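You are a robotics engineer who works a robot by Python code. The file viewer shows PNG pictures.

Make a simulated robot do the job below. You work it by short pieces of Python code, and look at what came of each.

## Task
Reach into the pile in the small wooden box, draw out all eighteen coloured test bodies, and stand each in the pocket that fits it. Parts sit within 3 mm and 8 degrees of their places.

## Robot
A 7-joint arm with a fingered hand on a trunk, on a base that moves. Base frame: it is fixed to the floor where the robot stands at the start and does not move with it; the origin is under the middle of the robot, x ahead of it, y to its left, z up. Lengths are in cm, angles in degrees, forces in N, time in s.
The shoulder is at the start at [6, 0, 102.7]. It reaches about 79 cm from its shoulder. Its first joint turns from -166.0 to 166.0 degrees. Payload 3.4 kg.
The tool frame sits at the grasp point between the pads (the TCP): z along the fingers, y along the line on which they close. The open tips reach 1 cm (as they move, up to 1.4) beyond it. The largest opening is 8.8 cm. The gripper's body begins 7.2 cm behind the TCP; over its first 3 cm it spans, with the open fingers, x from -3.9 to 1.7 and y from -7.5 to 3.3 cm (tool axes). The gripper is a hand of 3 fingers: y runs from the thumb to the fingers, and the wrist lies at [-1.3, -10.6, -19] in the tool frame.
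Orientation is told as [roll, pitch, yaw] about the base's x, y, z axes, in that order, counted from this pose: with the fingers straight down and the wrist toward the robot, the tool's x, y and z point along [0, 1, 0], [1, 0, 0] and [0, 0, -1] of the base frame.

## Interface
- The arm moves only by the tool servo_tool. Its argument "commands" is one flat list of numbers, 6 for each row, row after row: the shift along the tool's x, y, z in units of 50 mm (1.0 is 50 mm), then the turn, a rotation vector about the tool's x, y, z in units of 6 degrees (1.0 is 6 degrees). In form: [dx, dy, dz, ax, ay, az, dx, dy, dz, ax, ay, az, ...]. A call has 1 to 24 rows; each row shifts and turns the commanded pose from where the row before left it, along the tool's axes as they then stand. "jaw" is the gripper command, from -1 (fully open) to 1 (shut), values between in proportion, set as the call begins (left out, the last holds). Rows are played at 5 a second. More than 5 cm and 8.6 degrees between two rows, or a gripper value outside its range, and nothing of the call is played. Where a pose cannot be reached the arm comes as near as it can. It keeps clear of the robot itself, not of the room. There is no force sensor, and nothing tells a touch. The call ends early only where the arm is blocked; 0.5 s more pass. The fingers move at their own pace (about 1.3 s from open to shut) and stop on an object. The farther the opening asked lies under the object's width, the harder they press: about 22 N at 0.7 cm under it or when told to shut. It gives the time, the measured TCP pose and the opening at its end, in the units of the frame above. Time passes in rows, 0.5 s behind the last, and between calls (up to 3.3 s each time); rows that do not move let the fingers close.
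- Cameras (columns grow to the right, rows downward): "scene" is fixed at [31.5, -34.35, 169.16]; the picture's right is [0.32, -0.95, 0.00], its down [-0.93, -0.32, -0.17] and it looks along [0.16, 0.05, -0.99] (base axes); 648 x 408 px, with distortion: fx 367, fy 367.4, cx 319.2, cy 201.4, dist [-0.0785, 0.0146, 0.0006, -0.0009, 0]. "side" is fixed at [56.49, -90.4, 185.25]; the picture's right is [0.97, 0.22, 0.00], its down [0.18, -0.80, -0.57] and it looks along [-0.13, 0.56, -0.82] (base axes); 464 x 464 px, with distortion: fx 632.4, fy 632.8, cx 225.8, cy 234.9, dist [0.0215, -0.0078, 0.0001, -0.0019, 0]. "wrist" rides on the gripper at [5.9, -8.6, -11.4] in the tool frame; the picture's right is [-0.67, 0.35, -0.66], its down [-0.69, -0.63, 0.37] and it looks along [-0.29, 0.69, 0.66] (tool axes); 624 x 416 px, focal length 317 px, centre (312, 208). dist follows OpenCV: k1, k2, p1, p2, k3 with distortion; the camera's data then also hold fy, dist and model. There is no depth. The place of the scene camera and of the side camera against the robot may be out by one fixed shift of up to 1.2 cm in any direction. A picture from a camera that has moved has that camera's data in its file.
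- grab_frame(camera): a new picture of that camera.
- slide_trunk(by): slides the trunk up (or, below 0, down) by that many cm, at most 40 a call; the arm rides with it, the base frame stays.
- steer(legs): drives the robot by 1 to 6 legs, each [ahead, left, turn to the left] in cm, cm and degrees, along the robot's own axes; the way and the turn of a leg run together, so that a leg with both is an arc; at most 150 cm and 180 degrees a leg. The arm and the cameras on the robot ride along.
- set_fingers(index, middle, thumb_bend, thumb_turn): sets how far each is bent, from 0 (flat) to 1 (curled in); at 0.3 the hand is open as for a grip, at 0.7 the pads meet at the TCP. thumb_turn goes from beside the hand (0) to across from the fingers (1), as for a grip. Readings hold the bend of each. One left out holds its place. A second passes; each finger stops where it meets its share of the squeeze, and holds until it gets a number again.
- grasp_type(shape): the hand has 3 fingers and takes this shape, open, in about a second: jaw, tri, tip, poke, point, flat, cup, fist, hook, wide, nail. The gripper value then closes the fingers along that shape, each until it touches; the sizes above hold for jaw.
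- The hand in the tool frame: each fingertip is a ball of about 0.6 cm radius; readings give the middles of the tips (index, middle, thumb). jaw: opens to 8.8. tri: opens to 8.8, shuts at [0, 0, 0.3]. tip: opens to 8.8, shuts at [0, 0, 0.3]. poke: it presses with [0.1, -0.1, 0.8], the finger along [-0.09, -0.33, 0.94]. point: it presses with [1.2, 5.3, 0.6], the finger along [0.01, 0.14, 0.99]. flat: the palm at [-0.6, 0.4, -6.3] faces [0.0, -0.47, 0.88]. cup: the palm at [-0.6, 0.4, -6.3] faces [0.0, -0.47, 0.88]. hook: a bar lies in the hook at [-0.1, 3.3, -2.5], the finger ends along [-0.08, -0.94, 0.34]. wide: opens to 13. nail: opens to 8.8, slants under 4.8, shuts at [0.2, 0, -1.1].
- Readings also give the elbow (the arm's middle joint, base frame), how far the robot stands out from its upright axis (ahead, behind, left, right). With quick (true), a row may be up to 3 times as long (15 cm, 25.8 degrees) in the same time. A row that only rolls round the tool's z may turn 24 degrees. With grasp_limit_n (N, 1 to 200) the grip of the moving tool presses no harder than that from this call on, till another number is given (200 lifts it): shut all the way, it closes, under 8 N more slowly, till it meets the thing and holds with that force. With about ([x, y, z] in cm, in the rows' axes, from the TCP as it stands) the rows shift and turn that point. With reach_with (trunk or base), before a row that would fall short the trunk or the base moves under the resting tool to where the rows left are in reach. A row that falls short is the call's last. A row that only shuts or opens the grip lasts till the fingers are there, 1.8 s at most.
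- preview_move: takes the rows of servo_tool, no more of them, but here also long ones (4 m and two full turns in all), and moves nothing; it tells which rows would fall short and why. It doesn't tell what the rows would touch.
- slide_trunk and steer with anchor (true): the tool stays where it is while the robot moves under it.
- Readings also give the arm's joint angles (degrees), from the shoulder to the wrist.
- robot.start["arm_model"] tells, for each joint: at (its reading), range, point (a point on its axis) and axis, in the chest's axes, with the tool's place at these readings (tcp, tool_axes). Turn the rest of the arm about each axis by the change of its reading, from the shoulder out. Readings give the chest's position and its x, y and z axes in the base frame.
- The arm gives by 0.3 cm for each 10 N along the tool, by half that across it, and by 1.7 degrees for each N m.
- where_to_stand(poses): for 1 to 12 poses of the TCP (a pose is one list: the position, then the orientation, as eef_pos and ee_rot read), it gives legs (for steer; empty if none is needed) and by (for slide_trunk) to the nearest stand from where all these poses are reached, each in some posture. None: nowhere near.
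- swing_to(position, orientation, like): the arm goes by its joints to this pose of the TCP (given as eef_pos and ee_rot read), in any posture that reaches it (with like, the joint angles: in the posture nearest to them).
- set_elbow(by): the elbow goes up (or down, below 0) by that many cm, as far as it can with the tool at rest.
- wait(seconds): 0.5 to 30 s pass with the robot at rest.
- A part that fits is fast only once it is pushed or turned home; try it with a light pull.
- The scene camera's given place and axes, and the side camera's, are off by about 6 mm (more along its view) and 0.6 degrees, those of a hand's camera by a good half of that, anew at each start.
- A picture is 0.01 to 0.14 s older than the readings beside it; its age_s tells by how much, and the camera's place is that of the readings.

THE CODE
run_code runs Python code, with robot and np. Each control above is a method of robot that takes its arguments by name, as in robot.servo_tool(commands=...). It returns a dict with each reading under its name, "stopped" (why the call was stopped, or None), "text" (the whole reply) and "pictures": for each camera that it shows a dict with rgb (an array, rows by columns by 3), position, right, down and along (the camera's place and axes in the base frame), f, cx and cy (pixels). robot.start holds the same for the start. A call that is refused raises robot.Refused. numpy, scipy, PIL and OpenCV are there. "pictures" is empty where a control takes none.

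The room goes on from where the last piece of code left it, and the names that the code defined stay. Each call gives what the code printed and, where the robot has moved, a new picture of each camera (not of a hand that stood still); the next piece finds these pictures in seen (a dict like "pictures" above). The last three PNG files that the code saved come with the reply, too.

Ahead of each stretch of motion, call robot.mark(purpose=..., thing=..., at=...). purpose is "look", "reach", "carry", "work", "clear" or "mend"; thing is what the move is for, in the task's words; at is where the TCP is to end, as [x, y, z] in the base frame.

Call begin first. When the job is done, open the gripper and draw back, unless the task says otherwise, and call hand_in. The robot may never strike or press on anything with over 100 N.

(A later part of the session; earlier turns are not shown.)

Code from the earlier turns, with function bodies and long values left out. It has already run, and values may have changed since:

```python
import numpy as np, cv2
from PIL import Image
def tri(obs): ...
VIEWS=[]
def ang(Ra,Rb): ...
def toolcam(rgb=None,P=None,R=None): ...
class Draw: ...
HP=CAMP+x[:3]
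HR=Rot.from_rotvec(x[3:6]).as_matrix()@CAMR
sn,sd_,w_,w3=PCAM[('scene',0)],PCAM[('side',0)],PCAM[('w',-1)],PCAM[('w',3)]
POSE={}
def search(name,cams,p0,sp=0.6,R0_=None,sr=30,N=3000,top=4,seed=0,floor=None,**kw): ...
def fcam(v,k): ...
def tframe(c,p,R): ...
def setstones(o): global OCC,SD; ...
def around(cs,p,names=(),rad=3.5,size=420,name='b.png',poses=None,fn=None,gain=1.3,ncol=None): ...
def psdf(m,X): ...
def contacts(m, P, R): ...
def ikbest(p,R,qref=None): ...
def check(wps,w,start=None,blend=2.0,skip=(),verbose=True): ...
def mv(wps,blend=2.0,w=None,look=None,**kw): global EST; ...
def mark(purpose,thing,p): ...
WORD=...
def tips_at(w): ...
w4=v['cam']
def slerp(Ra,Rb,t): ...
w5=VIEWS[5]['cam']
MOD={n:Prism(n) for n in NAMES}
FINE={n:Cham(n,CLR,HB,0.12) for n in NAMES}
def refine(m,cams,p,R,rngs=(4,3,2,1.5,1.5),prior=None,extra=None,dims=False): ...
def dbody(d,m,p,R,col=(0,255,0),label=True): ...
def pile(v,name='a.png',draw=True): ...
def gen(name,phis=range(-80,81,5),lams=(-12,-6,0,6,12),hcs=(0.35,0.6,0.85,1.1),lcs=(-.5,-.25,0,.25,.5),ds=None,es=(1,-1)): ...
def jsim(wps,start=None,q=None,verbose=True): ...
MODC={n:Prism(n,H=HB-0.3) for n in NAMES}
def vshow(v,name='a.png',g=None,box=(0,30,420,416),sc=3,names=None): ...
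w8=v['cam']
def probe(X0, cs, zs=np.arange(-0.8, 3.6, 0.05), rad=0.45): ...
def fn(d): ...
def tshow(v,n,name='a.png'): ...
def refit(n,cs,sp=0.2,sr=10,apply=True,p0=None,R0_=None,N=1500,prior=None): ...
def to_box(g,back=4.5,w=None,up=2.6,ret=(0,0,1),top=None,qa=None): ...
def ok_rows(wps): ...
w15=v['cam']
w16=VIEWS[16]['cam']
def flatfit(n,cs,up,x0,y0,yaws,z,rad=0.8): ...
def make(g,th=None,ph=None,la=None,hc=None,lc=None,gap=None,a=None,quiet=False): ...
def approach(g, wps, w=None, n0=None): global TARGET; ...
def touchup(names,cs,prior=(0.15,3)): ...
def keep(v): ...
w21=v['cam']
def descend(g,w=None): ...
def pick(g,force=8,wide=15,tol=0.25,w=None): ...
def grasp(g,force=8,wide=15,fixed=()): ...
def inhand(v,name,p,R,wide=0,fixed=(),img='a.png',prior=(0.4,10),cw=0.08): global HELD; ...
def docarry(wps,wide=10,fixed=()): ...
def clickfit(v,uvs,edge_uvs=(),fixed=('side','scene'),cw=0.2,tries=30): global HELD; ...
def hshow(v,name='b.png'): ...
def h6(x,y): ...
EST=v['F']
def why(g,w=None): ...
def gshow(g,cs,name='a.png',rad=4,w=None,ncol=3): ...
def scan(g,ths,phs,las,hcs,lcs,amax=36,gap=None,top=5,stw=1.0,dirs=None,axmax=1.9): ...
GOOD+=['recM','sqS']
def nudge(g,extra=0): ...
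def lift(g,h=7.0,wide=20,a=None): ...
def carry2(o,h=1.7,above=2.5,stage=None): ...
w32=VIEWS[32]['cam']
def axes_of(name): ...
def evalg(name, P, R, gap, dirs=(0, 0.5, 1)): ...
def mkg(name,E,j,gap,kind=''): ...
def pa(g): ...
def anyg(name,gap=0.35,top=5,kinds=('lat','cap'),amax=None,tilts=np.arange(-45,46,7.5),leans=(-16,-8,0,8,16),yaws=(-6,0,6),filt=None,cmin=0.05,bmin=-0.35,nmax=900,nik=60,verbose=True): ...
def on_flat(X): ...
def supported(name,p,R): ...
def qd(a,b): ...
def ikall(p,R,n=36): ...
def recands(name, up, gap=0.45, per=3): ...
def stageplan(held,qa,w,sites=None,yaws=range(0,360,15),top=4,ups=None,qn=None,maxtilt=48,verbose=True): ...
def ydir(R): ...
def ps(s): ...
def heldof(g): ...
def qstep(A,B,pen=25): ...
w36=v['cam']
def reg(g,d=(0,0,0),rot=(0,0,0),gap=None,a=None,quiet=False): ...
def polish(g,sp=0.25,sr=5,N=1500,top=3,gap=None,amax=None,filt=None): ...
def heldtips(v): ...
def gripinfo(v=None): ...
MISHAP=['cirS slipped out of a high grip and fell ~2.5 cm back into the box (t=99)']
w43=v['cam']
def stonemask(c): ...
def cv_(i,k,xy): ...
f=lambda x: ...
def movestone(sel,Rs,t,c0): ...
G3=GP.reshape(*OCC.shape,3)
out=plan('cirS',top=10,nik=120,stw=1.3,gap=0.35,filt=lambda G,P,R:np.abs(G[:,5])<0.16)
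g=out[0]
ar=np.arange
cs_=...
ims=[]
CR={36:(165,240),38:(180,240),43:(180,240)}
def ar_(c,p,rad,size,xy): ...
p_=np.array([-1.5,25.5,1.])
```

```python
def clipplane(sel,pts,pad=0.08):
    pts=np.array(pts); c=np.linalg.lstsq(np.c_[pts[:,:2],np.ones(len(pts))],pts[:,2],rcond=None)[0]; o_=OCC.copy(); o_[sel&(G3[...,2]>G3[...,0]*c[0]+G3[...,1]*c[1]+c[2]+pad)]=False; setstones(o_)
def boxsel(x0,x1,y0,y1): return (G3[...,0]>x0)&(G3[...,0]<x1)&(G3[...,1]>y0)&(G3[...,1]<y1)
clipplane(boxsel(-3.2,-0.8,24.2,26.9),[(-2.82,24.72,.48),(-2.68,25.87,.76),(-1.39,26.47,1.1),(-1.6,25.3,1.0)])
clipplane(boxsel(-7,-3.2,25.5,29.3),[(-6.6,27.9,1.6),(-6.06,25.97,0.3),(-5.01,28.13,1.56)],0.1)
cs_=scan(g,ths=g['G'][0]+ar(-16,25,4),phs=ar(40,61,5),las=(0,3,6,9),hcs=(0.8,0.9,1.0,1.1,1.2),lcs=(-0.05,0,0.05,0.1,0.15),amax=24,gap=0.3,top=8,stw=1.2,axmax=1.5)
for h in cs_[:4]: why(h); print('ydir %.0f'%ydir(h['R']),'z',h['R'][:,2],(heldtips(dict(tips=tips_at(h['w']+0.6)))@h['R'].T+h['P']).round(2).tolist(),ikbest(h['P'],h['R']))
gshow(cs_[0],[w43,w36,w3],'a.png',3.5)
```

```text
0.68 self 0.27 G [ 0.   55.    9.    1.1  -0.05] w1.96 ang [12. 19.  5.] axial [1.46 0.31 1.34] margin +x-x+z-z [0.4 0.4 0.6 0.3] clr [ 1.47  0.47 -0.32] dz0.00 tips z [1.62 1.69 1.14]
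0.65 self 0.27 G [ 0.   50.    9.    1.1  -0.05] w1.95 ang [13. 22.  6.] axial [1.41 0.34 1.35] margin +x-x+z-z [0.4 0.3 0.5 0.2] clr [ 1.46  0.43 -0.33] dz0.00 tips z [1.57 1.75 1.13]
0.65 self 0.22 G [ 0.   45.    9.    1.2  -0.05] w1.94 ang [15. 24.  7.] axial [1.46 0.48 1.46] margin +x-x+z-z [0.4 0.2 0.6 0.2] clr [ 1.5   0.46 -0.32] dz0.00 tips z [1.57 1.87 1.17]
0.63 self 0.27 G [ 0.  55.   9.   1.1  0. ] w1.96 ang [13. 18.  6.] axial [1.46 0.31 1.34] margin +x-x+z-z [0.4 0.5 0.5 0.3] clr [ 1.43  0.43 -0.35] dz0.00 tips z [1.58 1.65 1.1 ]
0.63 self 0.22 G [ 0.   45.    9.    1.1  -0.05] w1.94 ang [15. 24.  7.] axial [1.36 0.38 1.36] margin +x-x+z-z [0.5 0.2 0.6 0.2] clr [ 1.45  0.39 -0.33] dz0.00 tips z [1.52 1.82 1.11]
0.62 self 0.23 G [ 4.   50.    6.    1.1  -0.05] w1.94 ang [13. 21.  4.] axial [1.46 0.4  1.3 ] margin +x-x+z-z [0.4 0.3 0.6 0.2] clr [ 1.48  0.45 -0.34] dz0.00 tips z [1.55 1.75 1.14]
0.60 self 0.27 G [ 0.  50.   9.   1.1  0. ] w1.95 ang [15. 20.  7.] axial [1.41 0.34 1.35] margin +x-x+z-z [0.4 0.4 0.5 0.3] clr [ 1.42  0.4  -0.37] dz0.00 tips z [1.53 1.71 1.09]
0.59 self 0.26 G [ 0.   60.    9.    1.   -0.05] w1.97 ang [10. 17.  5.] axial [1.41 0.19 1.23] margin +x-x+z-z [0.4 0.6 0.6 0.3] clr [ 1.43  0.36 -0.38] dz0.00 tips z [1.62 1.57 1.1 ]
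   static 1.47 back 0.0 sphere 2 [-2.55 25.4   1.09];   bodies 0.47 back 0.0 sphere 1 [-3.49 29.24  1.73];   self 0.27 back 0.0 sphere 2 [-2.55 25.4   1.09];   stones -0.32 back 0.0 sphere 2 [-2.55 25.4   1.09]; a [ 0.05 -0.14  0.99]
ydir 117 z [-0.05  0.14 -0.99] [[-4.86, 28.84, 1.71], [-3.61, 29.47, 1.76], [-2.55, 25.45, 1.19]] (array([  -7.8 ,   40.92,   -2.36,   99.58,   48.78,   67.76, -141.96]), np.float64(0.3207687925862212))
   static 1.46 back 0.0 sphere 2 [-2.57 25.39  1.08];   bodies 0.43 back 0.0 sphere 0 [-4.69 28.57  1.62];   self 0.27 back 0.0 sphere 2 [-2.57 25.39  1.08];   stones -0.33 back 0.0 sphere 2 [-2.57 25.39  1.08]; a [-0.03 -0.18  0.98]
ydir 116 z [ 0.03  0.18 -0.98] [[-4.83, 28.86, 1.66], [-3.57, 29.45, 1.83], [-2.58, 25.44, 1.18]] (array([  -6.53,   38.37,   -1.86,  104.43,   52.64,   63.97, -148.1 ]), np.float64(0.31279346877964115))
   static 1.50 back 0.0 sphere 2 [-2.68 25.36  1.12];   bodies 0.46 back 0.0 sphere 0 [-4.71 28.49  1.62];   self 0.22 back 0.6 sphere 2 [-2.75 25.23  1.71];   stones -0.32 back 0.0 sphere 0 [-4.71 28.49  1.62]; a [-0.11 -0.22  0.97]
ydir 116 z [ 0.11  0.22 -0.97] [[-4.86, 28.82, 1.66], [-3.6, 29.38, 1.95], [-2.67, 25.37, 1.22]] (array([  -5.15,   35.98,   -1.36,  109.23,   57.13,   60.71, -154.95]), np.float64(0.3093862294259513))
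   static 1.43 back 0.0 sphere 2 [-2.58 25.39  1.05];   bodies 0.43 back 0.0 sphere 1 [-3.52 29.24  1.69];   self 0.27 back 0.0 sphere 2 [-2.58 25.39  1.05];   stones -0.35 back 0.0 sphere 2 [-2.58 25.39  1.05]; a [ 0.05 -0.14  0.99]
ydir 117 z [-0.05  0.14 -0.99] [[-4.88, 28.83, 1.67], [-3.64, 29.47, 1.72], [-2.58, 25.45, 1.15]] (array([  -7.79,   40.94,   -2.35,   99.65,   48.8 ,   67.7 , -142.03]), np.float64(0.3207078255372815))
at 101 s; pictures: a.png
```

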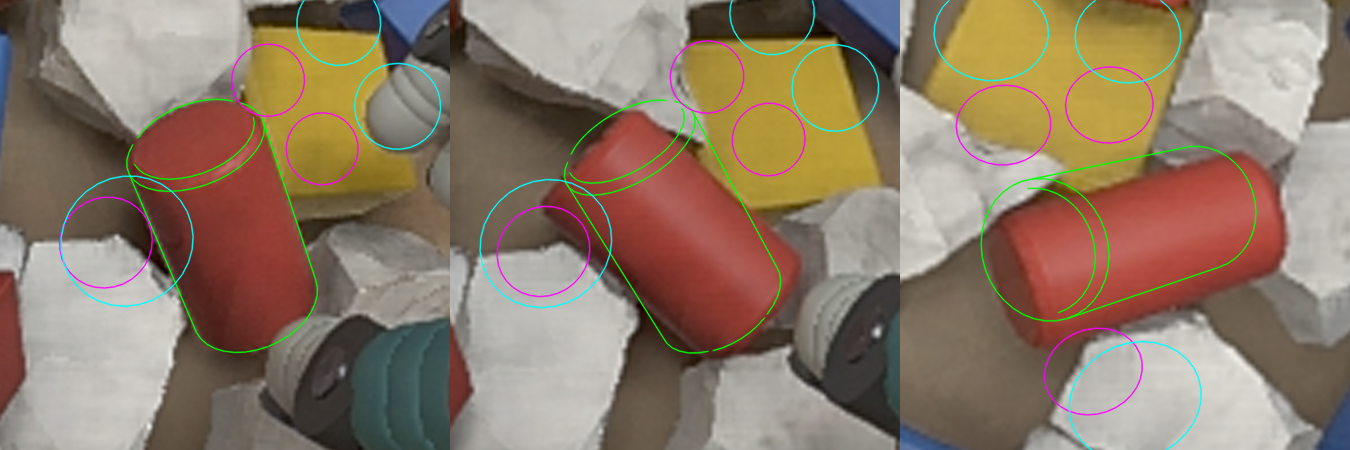

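```python
g=make(cs_[1],th=3,ph=50,la=9,hc=1.12,lc=0.0,gap=0.32); why(g); TARGET='cirS'
if 'recM' in GOOD: GOOD.remove('recM')
wps=[(g['P']+g['a']*2.4,g['R'],2.5),(g['P'],g['R'],1.0)]; c=check(wps,g['w']+0.7,blend=1.2); jsim(wps)
if c>0.1:
    mark('mend',WORD['cirS'],g['P']); v=mv(wps,blend=1.2,w=g['w']+0.7,look='at cirS'); print('off plan',g['R'].T@(EST[0]-g['P'])); tshow(v,'cirS')
```

```text
G [ 3.   50.    9.    1.12  0.  ] w1.95 ang [15. 20.  7.] axial [1.43 0.36 1.37] margin +x-x+z-z [0.4 0.4 0.5 0.3] clr [ 1.51  0.35 -0.44] dz0.00 tips z [1.47 1.66 1.17]
   static 1.51 back 0.0 sphere 2 [-2.56 25.38  1.13];   bodies 0.35 back 0.0 sphere 0 [-4.78 28.52  1.5 ];   self 0.27 back 0.0 sphere 2 [-2.56 25.38  1.13];   stones -0.44 back 0.0 sphere 0 [-4.78 28.52  1.5 ]; a [-0.03 -0.18  0.98]
{'static': '1.51@29/30 s2', 'bodies': '0.31@27/30 s2', 'stones': '-0.44@29/30 s0'}
jsim step 9 travel [7, 13, 4, 20, 12, 15, 8] end [-12, 38, -7, 105, 54, 64, -150] margin 22
rows 6 t 102.7 at [-3.55 26.86  1.86] err [-0.09 -0.19  0.21] deg 0.39 w 2.47 q [-15, 38, -11, 105, 55, 66, -150]
loc n=152/194 F [-3.59 26.87  1.93] vs reading [0.08 0.   0.01] sd [0.02 0.02 0.01]
view 44 true-cmd [-0.13 -0.18  0.28] [-0.15 -0.08  0.01]
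off plan [ 0.17 -0.06 -0.31]
tips [[0.36, 1.9, 0.48], [-0.88, 1.9, 0.51], [0.05, -1.85, 0.34]]
at 103 s; pictures: scene, wrist, side, a.png
```

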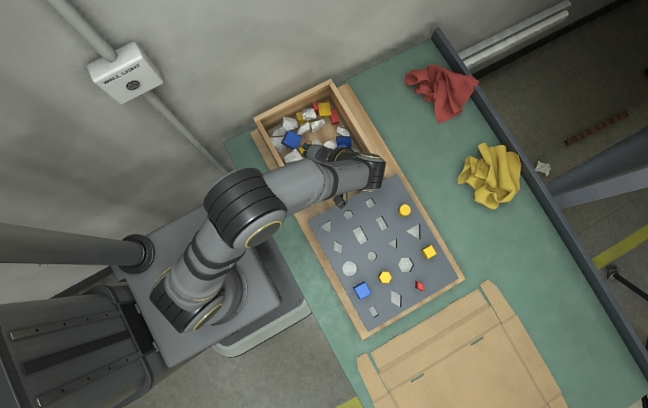

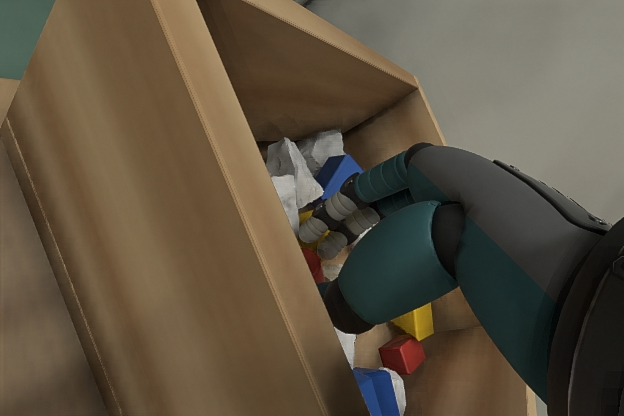

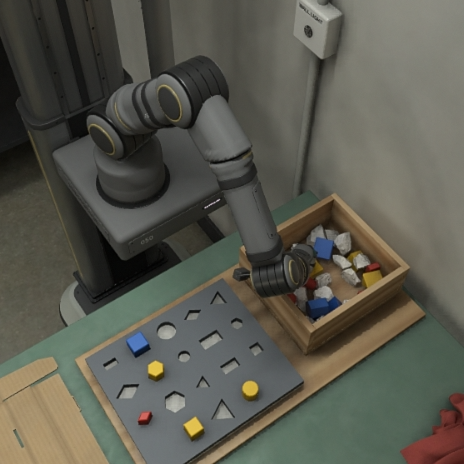

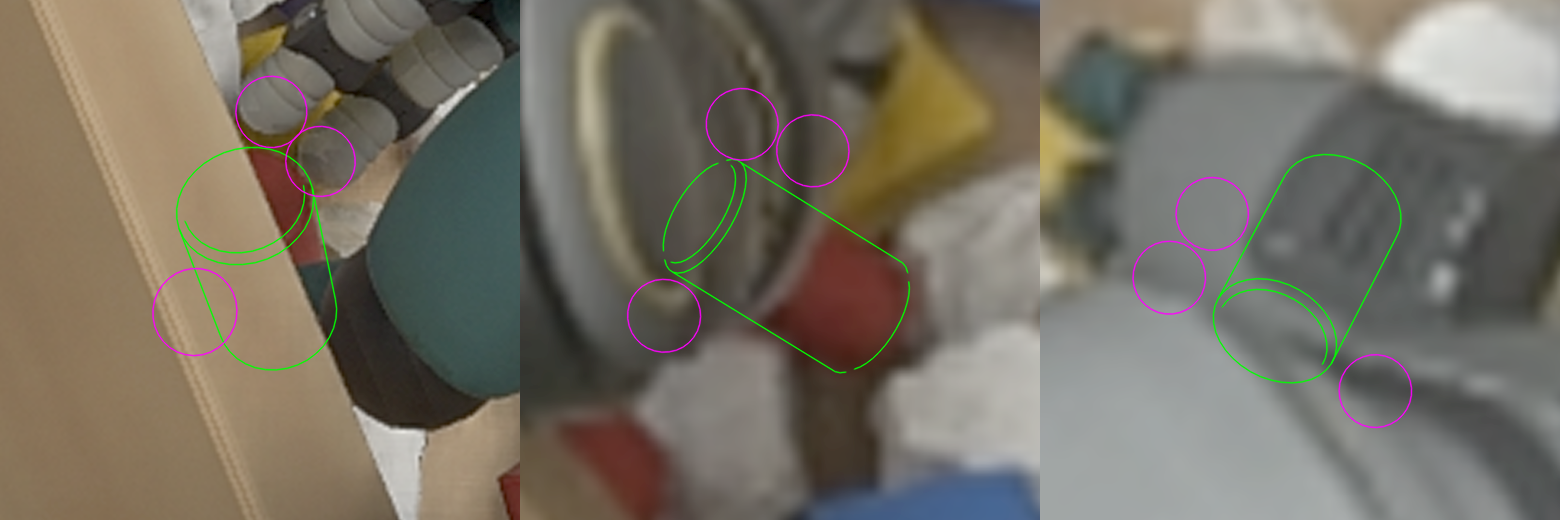

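```python
g=make(g,hc=1.08); v=nudge(g); T=(tips_at(2.0)@EST[1].T+EST[0]-POSE['cirS'][0])@g['T']; print(T)
```

```text
G [ 3.   50.    9.    1.08  0.  ] w1.95 ang [15. 20.  7.] axial [1.39 0.32 1.33] margin +x-x+z-z [0.4 0.4 0.5 0.3] clr [ 1.49  0.32 -0.45] dz0.00 tips z [1.45 1.64 1.14]
rows 1 t 104.1 at [-3.4  27.06  1.88] err [ 0.04 -0.01  0.25] deg 0.24 w 2.8 q [-15, 38, -11, 104, 56, 66, -150]
loc n=156/193 F [-3.42 26.97  1.84] vs reading [ 0.03 -0.05 -0.04] sd [0.02 0.02 0.01]
view 45 true-cmd [ 0.01 -0.1   0.21] [-0.2  -0.28 -0.14]
off plan [ 0.01 -0.07 -0.22] 0.4 deg
tips [[0.46, 1.9, 0.34], [-0.88, 1.9, 0.51], [0.11, -1.82, 0.28]]
[[ 1.5   0.5   1.54]
 [ 1.62 -0.41  0.46]
 [-1.65 -0.36  1.5 ]]
at 104 s; pictures: scene, wrist, side, c.png
```

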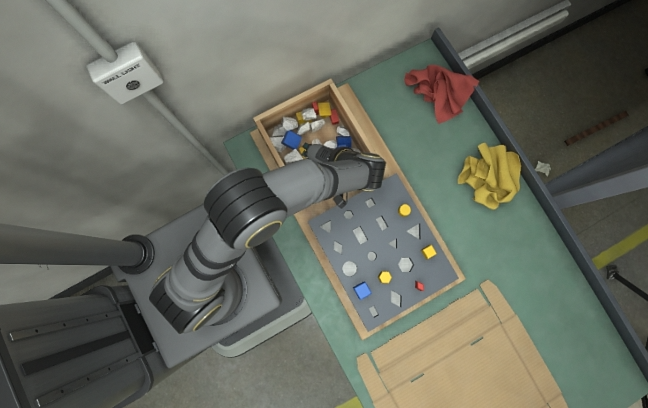

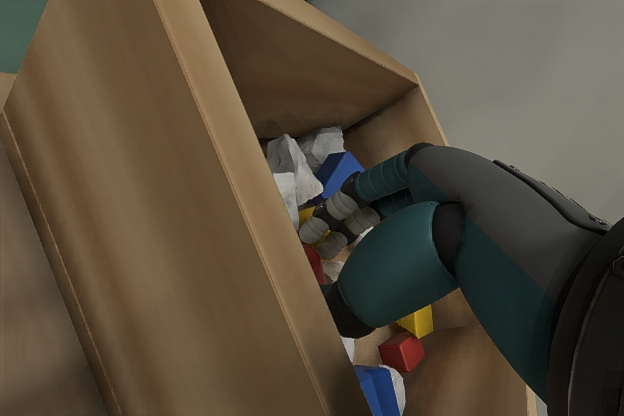

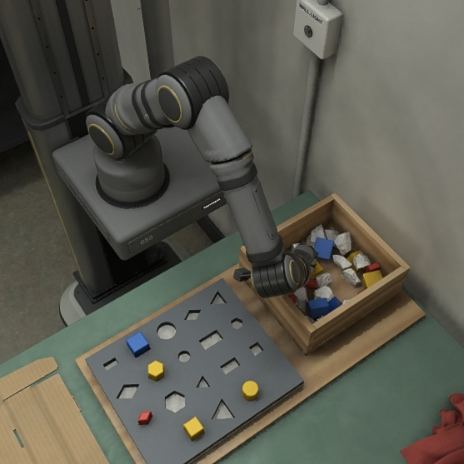

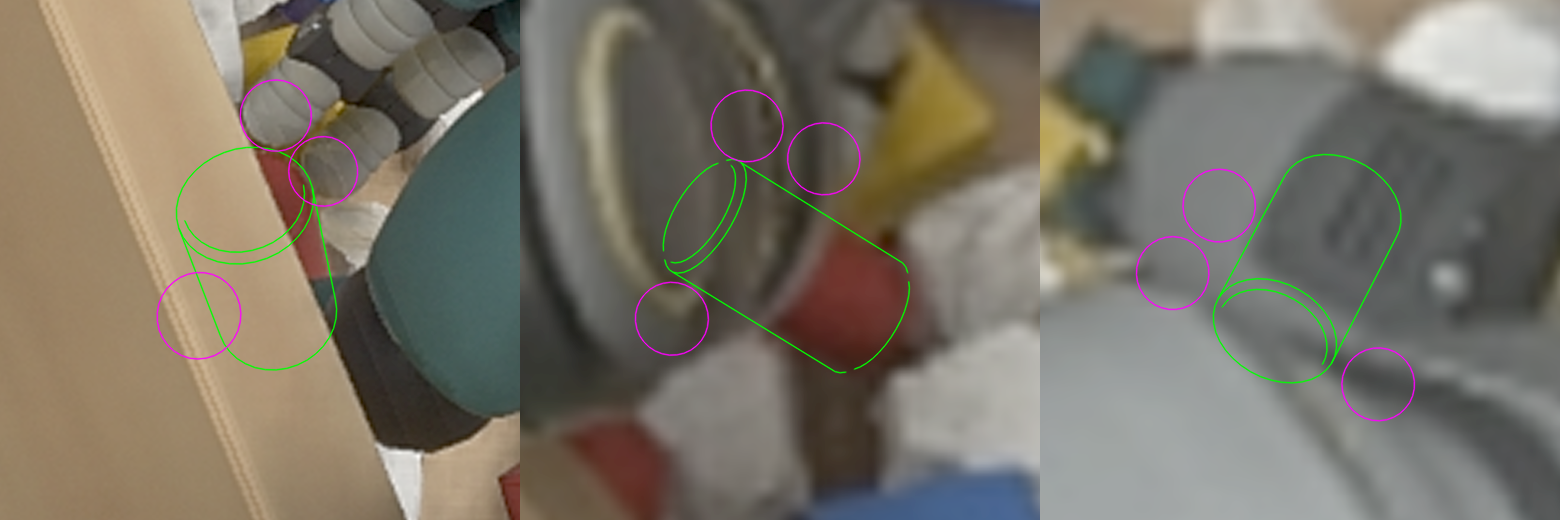

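```python
v=mv([(EST[0]+[0.19,0.17,0.03],EST[1],0.5)],blend=0.1,look='at cirS'); T=(tips_at(2.0)@EST[1].T+EST[0]-POSE['cirS'][0])@g['T']; print(T)
if T[:,2].max()<1.5: v=grasp(g,fixed=['side'])
```

```text
rows 1 t 104.9 at [-3.35 27.13  2.03] err [-0.12 -0.01  0.16] deg 0.20 w 2.29 q [-16, 38, -11, 104, 56, 66, -150]
loc n=161/200 F [-3.38 27.11  2.02] vs reading [ 0.07 -0.01 -0.04] sd [0.02 0.02 0.01]
view 46 true-cmd [-0.15 -0.03  0.16] [-0.04 -0.05 -0.11]
[[ 1.66  0.32  1.53]
 [ 1.77 -0.59  0.46]
 [-1.49 -0.54  1.5 ]]
at 105 s; pictures: scene, wrist, side
```

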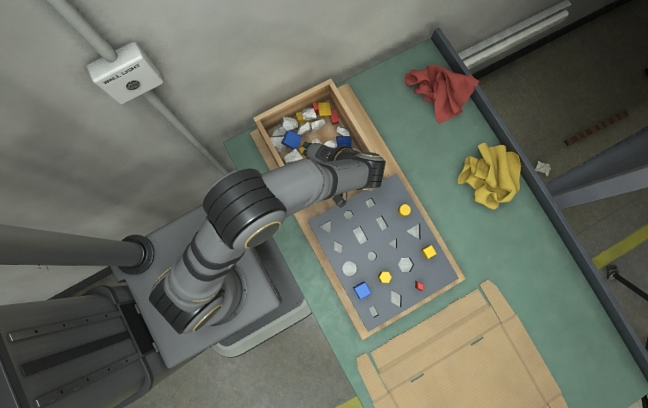

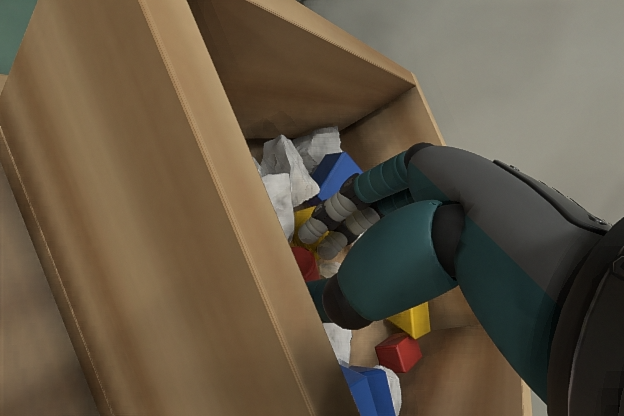

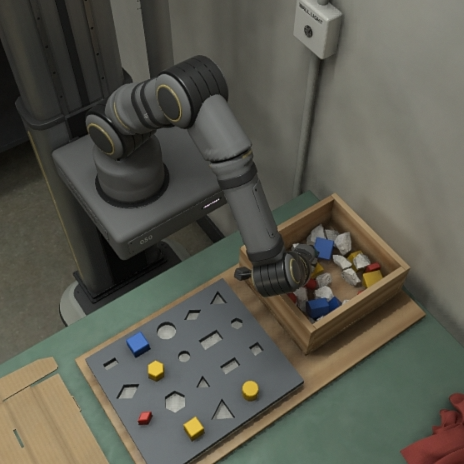

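```python
cs3=[VIEWS[i]['cam'] for i in(44,45,46)]+[fcam(VIEWS[i],'side') for i in(44,45,46)]
T=heldtips(v)
def fn(d):
    pass
around(cs3,POSE['cirS'][0]+0.6*g['T'][:,2],['cirS'],2.6,500,'a.png',ncol=3,gain=1.7); print([np.round(VIEWS[i]['tips'],2).tolist() for i in(44,45,46)])
```

```text
[[[0.36, 1.9, 0.48], [-0.88, 1.9, 0.51], [0.05, -1.85, 0.34]], [[0.46, 1.9, 0.34], [-0.88, 1.9, 0.51], [0.11, -1.82, 0.28]], [[0.5, 1.89, 0.4], [-0.88, 1.9, 0.51], [0.26, -2.01, 0.3]]]
at 105 s; pictures: a.png
```

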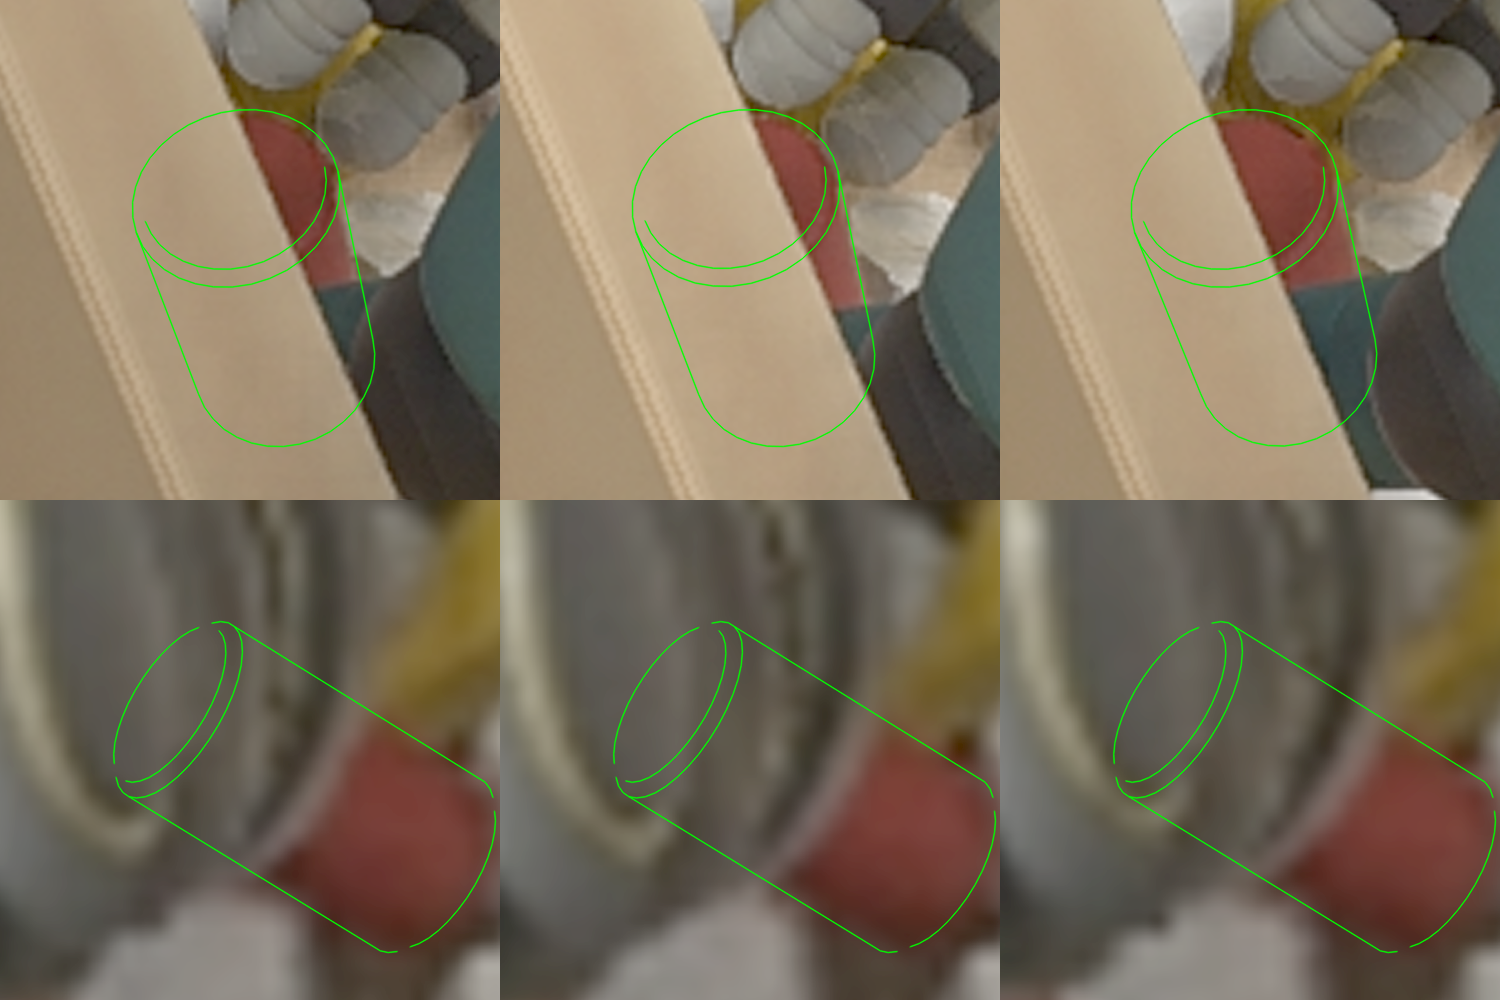

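```python
G,Pb,Rb_=gen('cirS',ds=ar(0,25,2),es=(1,),phis=(40,45,50,55),lams=(0,2,4,6,8,10),hcs=ar(0.8,1.3,.05),lcs=ar(-.35,.11,.05)); Pb,w_,an,C,y=contacts(MODC['cirS'],Pb,Rb_)
T_=g['T']; Cw=C@T_.T+POSE['cirS'][0]; f=C[:,:2,:2].mean(1); t=C[:,2,:2]; off=np.abs(f[:,0]*t[:,1]-f[:,1]*t[:,0])/np.linalg.norm(f-t,axis=1)
dcorner=np.linalg.norm(Cw[:,0]-[-5.01,28.13,1.56],axis=1)
k=(Cw[:,2,2]>1.5)&(Cw[:,:2,2].min(1)>1.33)&(C[:,2,2]<1.42)&(C[:,0,2]<1.5)&(an.max(1)<30)
print(k.sum()); sc=off+0.3*np.clip(0.55-dcorner,0,9)+0.003*np.array([ang(T_@r,EST[1]) for r in Rb_])+99*~k
for j in np.argsort(sc)[:8]: print(G[j,[0,2,3,4,5]],'off %.2f'%off[j],'corner %.2f'%dcorner[j],an[j].round(),'ax',C[j,:,2],Cw[j].round(2).tolist())
```

```text
326
[12.   55.   10.    1.15 -0.1 ] off 0.09 corner 0.36 [10. 21.  6.] ax [1.49 0.35 1.41] [[-4.7, 28.11, 1.37], [-3.55, 28.92, 1.46], [-2.54, 25.73, 1.52]]
[12.   50.   10.    1.1  -0.15] off 0.14 corner 0.45 [11. 25.  7.] ax [1.39 0.33 1.37] [[-4.63, 28.18, 1.34], [-3.45, 28.93, 1.55], [-2.5, 25.76, 1.52]]
[12.   55.   10.    1.05 -0.15] off 0.14 corner 0.44 [ 9. 23.  6.] ax [1.39 0.25 1.31] [[-4.62, 28.19, 1.36], [-3.45, 28.97, 1.45], [-2.45, 25.8, 1.51]]
[14.   50.    8.    1.1  -0.15] off 0.14 corner 0.42 [10. 25.  5.] ax [1.43 0.36 1.33] [[-4.65, 28.15, 1.34], [-3.49, 28.91, 1.56], [-2.47, 25.78, 1.51]]
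[12.   50.   10.    1.15 -0.15] off 0.14 corner 0.40 [11. 25.  7.] ax [1.44 0.38 1.42] [[-4.66, 28.15, 1.36], [-3.49, 28.91, 1.58], [-2.53, 25.73, 1.55]]
[12.   55.   10.    1.1  -0.15] off 0.14 corner 0.40 [ 9. 23.  6.] ax [1.44 0.3  1.36] [[-4.65, 28.16, 1.39], [-3.48, 28.95, 1.48], [-2.48, 25.77, 1.53]]
[16.   50.    6.    1.1  -0.15] off 0.14 corner 0.39 [ 9. 25.  4.] ax [1.46 0.4  1.3 ] [[-4.68, 28.13, 1.35], [-3.52, 28.89, 1.57], [-2.44, 25.81, 1.5]]
[14.   55.   10.    1.1  -0.15] off 0.14 corner 0.41 [ 9. 23.  6.] ax [1.44 0.3  1.36] [[-4.67, 28.14, 1.34], [-3.52, 28.95, 1.43], [-2.46, 25.79, 1.58]]
at 105 s; pictures: none, as the robot has not moved
```

```python
g=make(g,th=12,ph=50,la=9,hc=1.08,lc=-0.18); wps=[((EST[0]+g['P'])/2+[0,0,0.3],slerp(EST[1],g['R'],0.6),0.6),(g['P'],g['R'],0.6)]; check(wps,2.6,blend=0.1)
v=mv(wps,blend=0.1,look='at cirS'); print('off plan',g['R'].T@(EST[0]-g['P'])); T=(tips_at(2.0)@EST[1].T+EST[0]-POSE['cirS'][0])@g['T']; print(T,v['tips'])
f=T[:2,:2].mean(0); t=T[2,:2]; off=abs(f[0]*t[1]-f[1]*t[0])/np.linalg.norm(f-t); print('off axis',off)
if T[:,2].max()<1.53 and off<0.3: v=grasp(g,fixed=['side'])
else: tshow(v,'cirS')
```

```text
G [12.   50.    9.    1.08 -0.18] w1.93 ang [ 9. 26.  6.] axial [1.39 0.32 1.33] margin +x-x+z-z [0.5 0.3 0.8 0.2] clr [ 1.79  0.26 -0.54] dz0.00 tips z [1.38 1.59 1.51]
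{'static': '1.79@9/10 s0', 'bodies': '0.24@0/10 s2', 'stones': '-0.54@9/10 s0'}
rows 2 t 106.0 at [-3.17 27.37  1.59] err [ 0.2   0.23 -0.19] deg 0.84 w 2.49 q [-19, 37, -12, 104, 50, 62, -149]
loc n=173/212 F [-3.18 27.34  1.66] vs reading [0.04 0.02 0.06] sd [0.02 0.02 0.01]
view 47 true-cmd [-0.01 -0.03  0.07] [ 0.08 -0.   -0.18]
off plan [-0.25  0.07  0.15]
[[ 1.52  0.69  1.11]
 [ 1.79 -0.19  0.04]
 [-1.47 -0.62  1.02]] [[ 0.47  1.8   0.31]
 [-0.88  1.9   0.51]
 [-0.26 -2.06  0.4 ]]
off axis 0.2008868078389499
grip t 107.3 w 2.13 [[0.52, 1.71, 0.14], [-0.88, 1.39, 0.26], [-0.13, -1.91, 0.26]] [0.61, 0.63, 0.6, 1.0]
loc n=169/210 F [-3.08 27.3   1.6 ] vs reading [ 0.08 -0.03 -0.07] sd [0.02 0.02 0.01]
view 48 true-cmd [ 0.1  -0.04 -0.05] [-0.23 -0.38  0.05]
inhand [-0.85  0.19  1.14] shift [-0.34  0.06  0.25] rot [ -7.03 -12.42  -2.81] [(47, 124), (25, 126)] gaps [0.45 0.17 0.22]
tips in body [[1.95, 0.68, 1.2], [1.78, -0.1, 0.03], [-1.46, -1.11, 1.56]] axis in tool [ 0.88 -0.2  -0.44] tips [[0.52, 1.71, 0.14], [-0.88, 1.39, 0.26], [-0.13, -1.91, 0.26]]
at 107 s; pictures: scene, wrist, side, a.png
```

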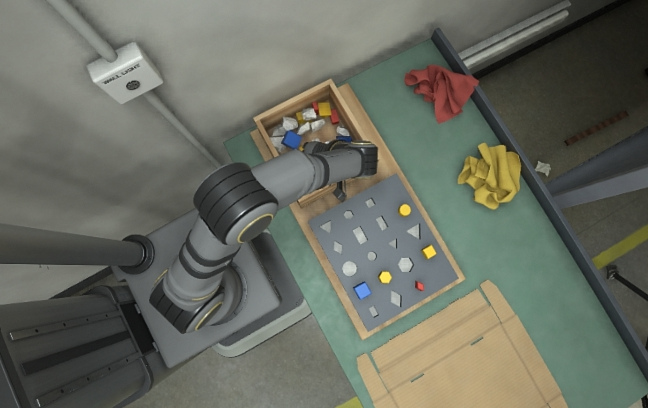

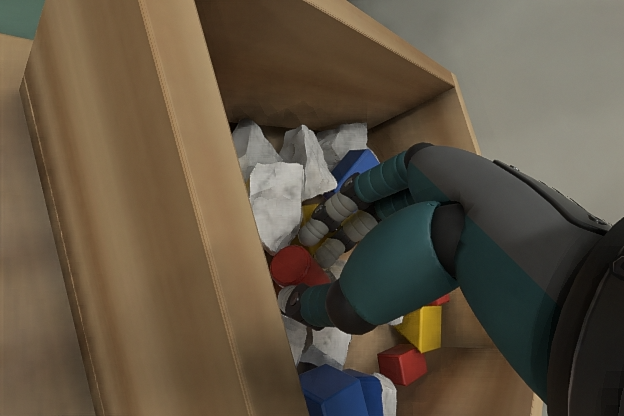

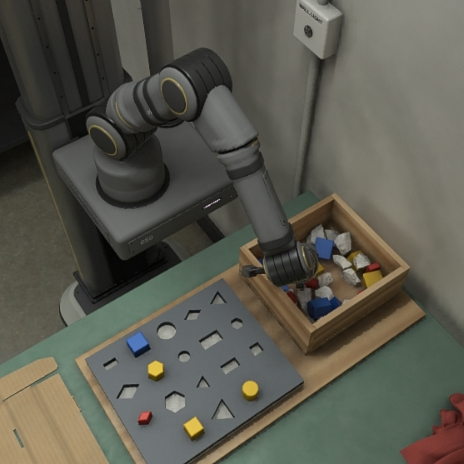

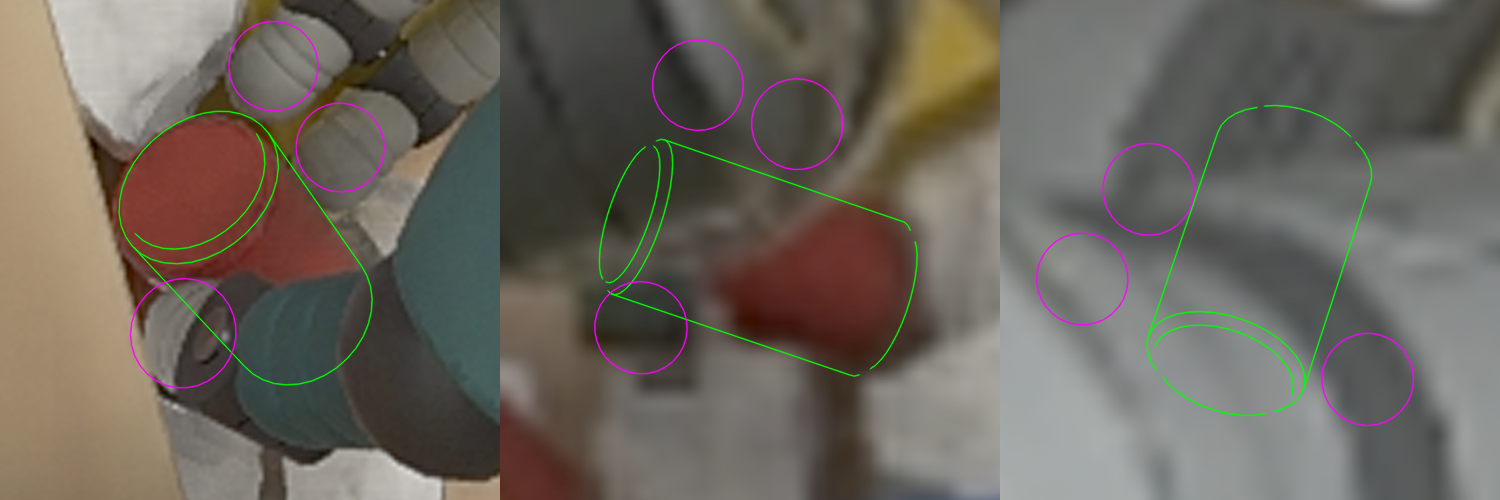

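```python
p0=EST[1].T@(POSE['cirS'][0]-EST[0]); R0_=EST[1].T@g['T']; print(p0,R0_[:,2])
ct=toolcam(v['pics']['wrist']['rgb'],HP,HR); ct.occ=None
o=search('cirS',[ct,tframe(fcam(v,'side'),*v['F'])],p0,0.15,R0_,12,N=2000,top=4,prior=(0.3,15))
for s,p,R,sc in o: print(round(s,1),p,R[:,2],sc)
HELD=('cirS',p0,R0_); d=Draw(ct,(245,200,365,330),7,1.7); a=d.im.copy(); dbody(d,MOD['cirS'],p0,R0_,label=False)
for t in heldtips(v): d.ball(t,0.58)
Image.fromarray(np.hstack([a,d.im])).save('a.png'); print(psdf(MOD['cirS'],(heldtips(v)-p0)@R0_)-.58)
```

```text
[-0.51  0.13  0.9 ] [ 0.77 -0.09 -0.64]
1.9 [-0.81  0.36  1.37] [ 0.79 -0.34 -0.51] [(75, 122), (28, 126)]
0.1 [-0.77  0.29  1.29] [ 0.8  -0.33 -0.5 ] [(69, 124), (24, 126)]
[0.33 0.16 0.31]
at 107 s; pictures: a.png
```

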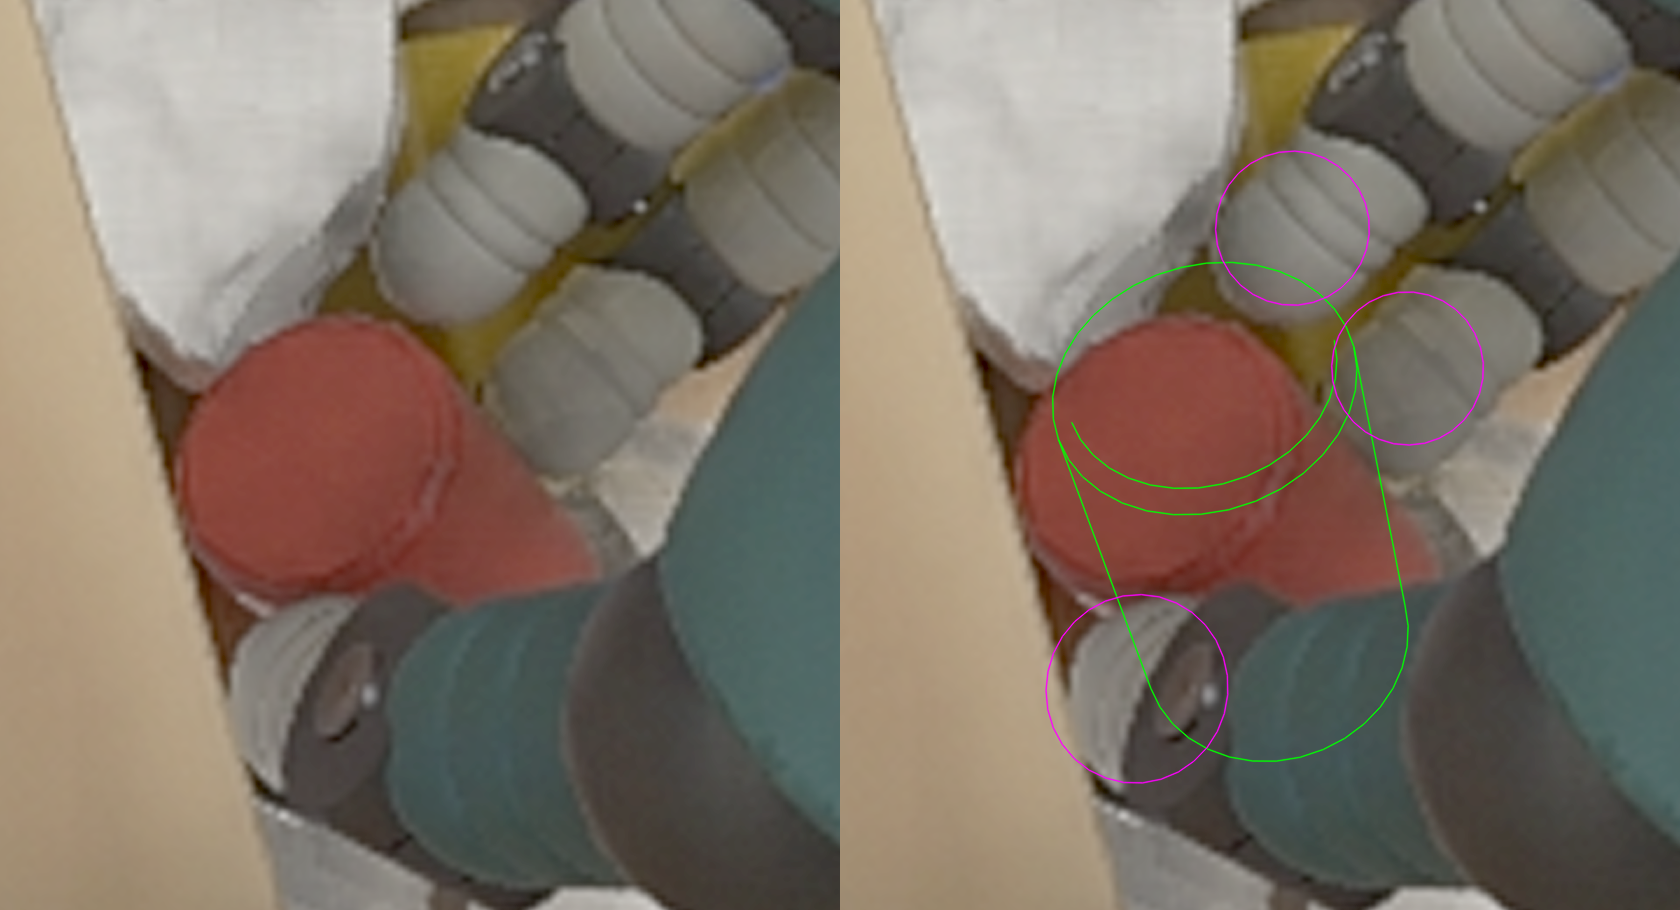

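```python
HELD=None; POSE['cirS']=(EST[0]+EST[1]@o[0][1],EST[1]@o[0][2]); print(POSE['cirS'][0],POSE['cirS'][1][:,2],(FINE['cirS'].V@POSE['cirS'][1][2]+POSE['cirS'][0][2]).min())
MISHAP.append('second try on cirS closed on stones, opened again')
P1=EST[0]+[0.5,0.5,3.2]; mark('mend',WORD['cirS'],P1)
v=mv([(EST[0]+[0,0,0.3],EST[1],0.3),(P1,EST[1],1.5)],blend=0.2,w=3.0,look='mend cirS'); w49=v['cam']; vshow(v,'a.png')
```

```text
[-2.44 28.12  0.35] [-0.54 -0.75  0.4 ] -1.2689217460933757
rows 4 t 108.7 at [-2.68 27.76  4.51] err [-0.1  -0.04 -0.3 ] deg 0.64 w 3.09 q [-20, 33, -12, 103, 48, 64, -145]
loc n=231/266 F [-2.71 27.87  4.4 ] vs reading [ 0.08  0.03 -0.11] sd [0.02 0.01 0.01]
view 49 true-cmd [-0.13  0.07 -0.4 ] [-0.08  0.41  0.24]
at 109 s; pictures: scene, wrist, side, a.png
```

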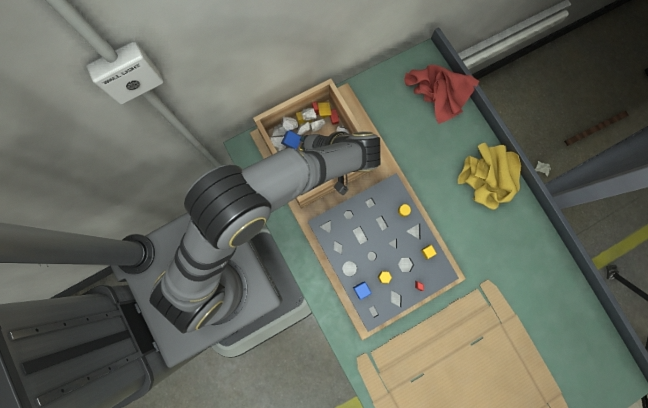

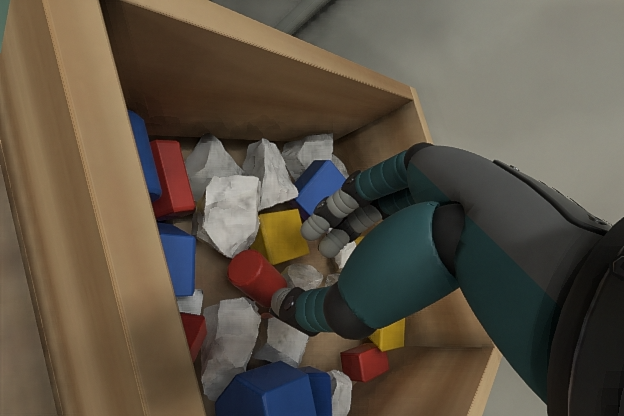

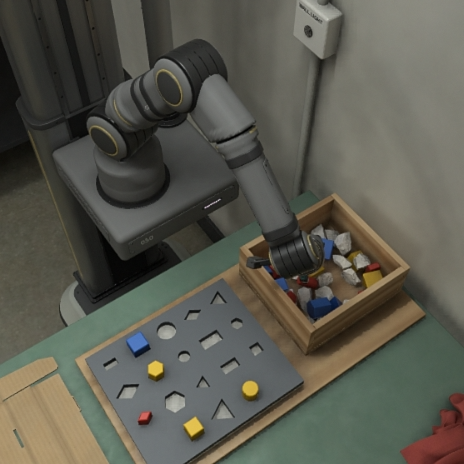

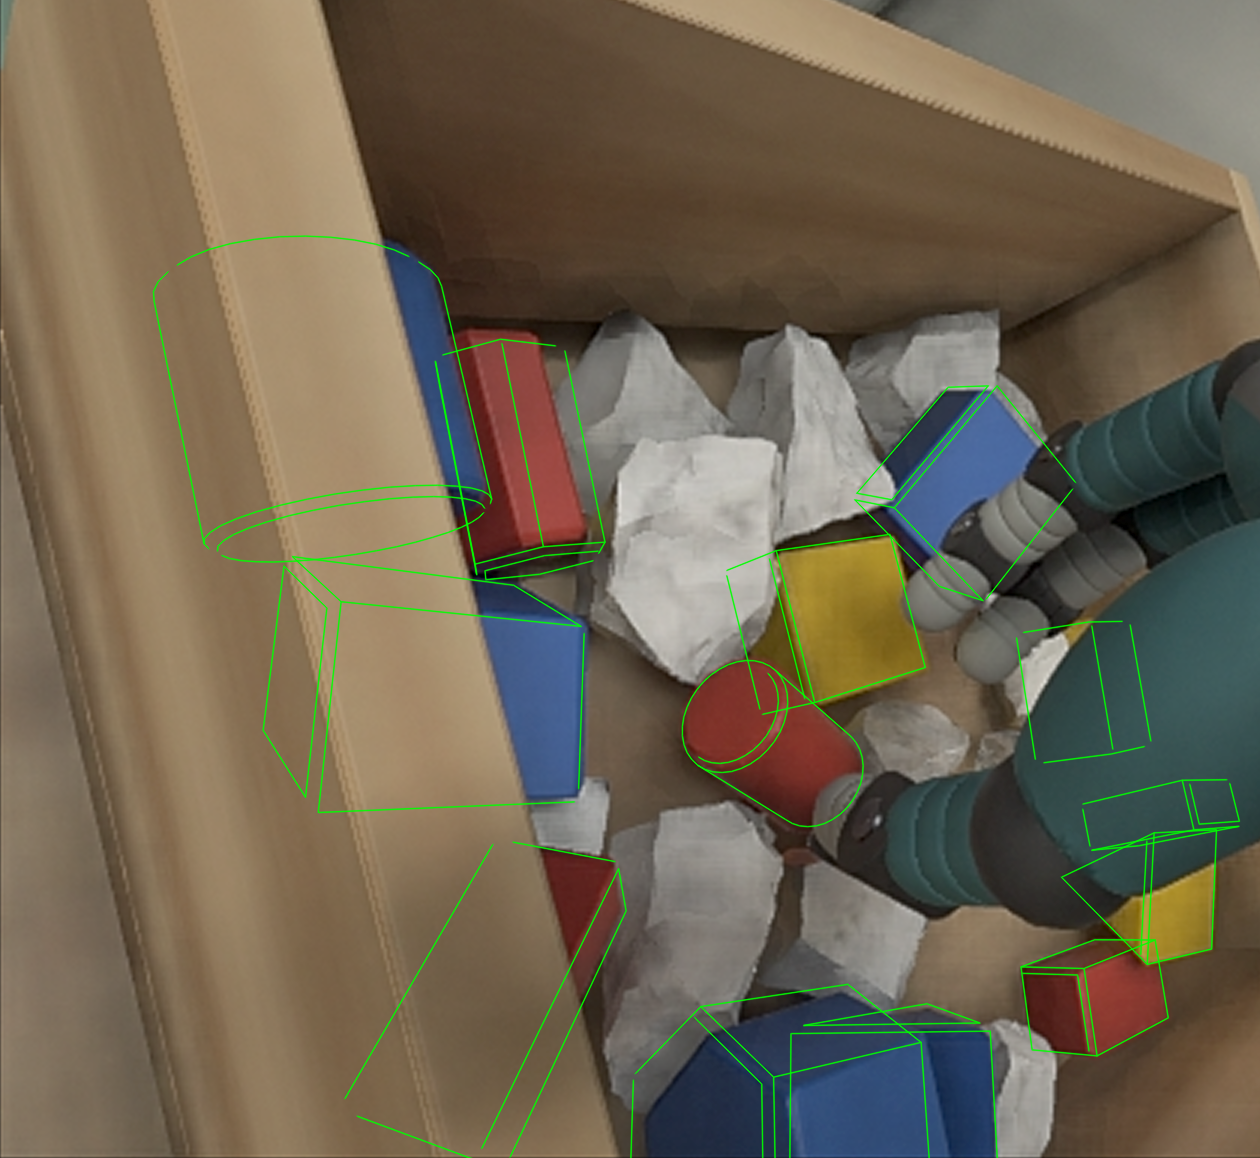

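```python
FX=[fcam(v,'side'),fcam(v,'scene')]
p,R,sc=refine(MOD['cirS'],[w49,VIEWS[48]['cam']],*POSE['cirS'],rngs=(3,2,1.5),prior=(0.3,8),extra=lambda p,R:np.array([((FINE['cirS'].V@R[2]+p[2]).min()+1.0)*30])); POSE['cirS']=(p,R); print(p,R[:,2],sc)
o=refit('hexL',[w49,FX[0]],0.25,12); touchup(['recL'],[w49,w43,w36,w32,FX[0]]); touchup(['triS','triL'],[w49,FX[0]])
for n in('hexS','rhL'): o=refit(n,[w49,w43,w36,w3],0.2,25)
touchup(['cirL'],[w49,w43,w36,w3])
vshow(v,'a.png'); pile(v,'b.png'); vshow(VIEWS[36],'c.png',names=['hexS','rhL','cirL'],box=(90,100,260,300),sc=5)
```

```text
[-2.44 27.9   0.62] [-0.58 -0.71  0.4 ] [(94, 124), (42, 124)]
hexL 39.9 at [ 3.5  25.9   1.05] moved [0.31 0.18 0.12] axis [-0.28 -0.94  0.18] [(140, 142), (182, 281)] zmin -1.01
recL [-0.02  0.07 -0.2 ] 1.1 [(73, 267), (63, 267), (96, 265), (98, 210)] zmin -1.11
triS [-0.03 -0.01 -0.03] 1.9 [(47, 171), (41, 202)] zmin 0.30
triL [ 0.12  0.05 -0.04] 2.3 [(52, 145), (41, 289)] zmin -1.04
hexS 41.6 at [-8.89 24.8  -0.46] moved [-0.42  0.05 -0.56] axis [ 1.    0.   -0.04] [(107, 209), (102, 209), (89, 209), (0, 74)] zmin -1.53
rhL 24.9 at [-5.26 22.54  0.23] moved [-0.01 -0.02  0.18] axis [-0.29 -0.96  0.01] [(61, 242), (33, 177), (59, 171), (148, 239)] zmin -0.97
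cirL [-0.06 -0.01 -0.01] 1.3 [(16, 124), (38, 124), (56, 124), (28, 35)] zmin -1.00
at 109 s; pictures: a.png, b.png, c.png
```

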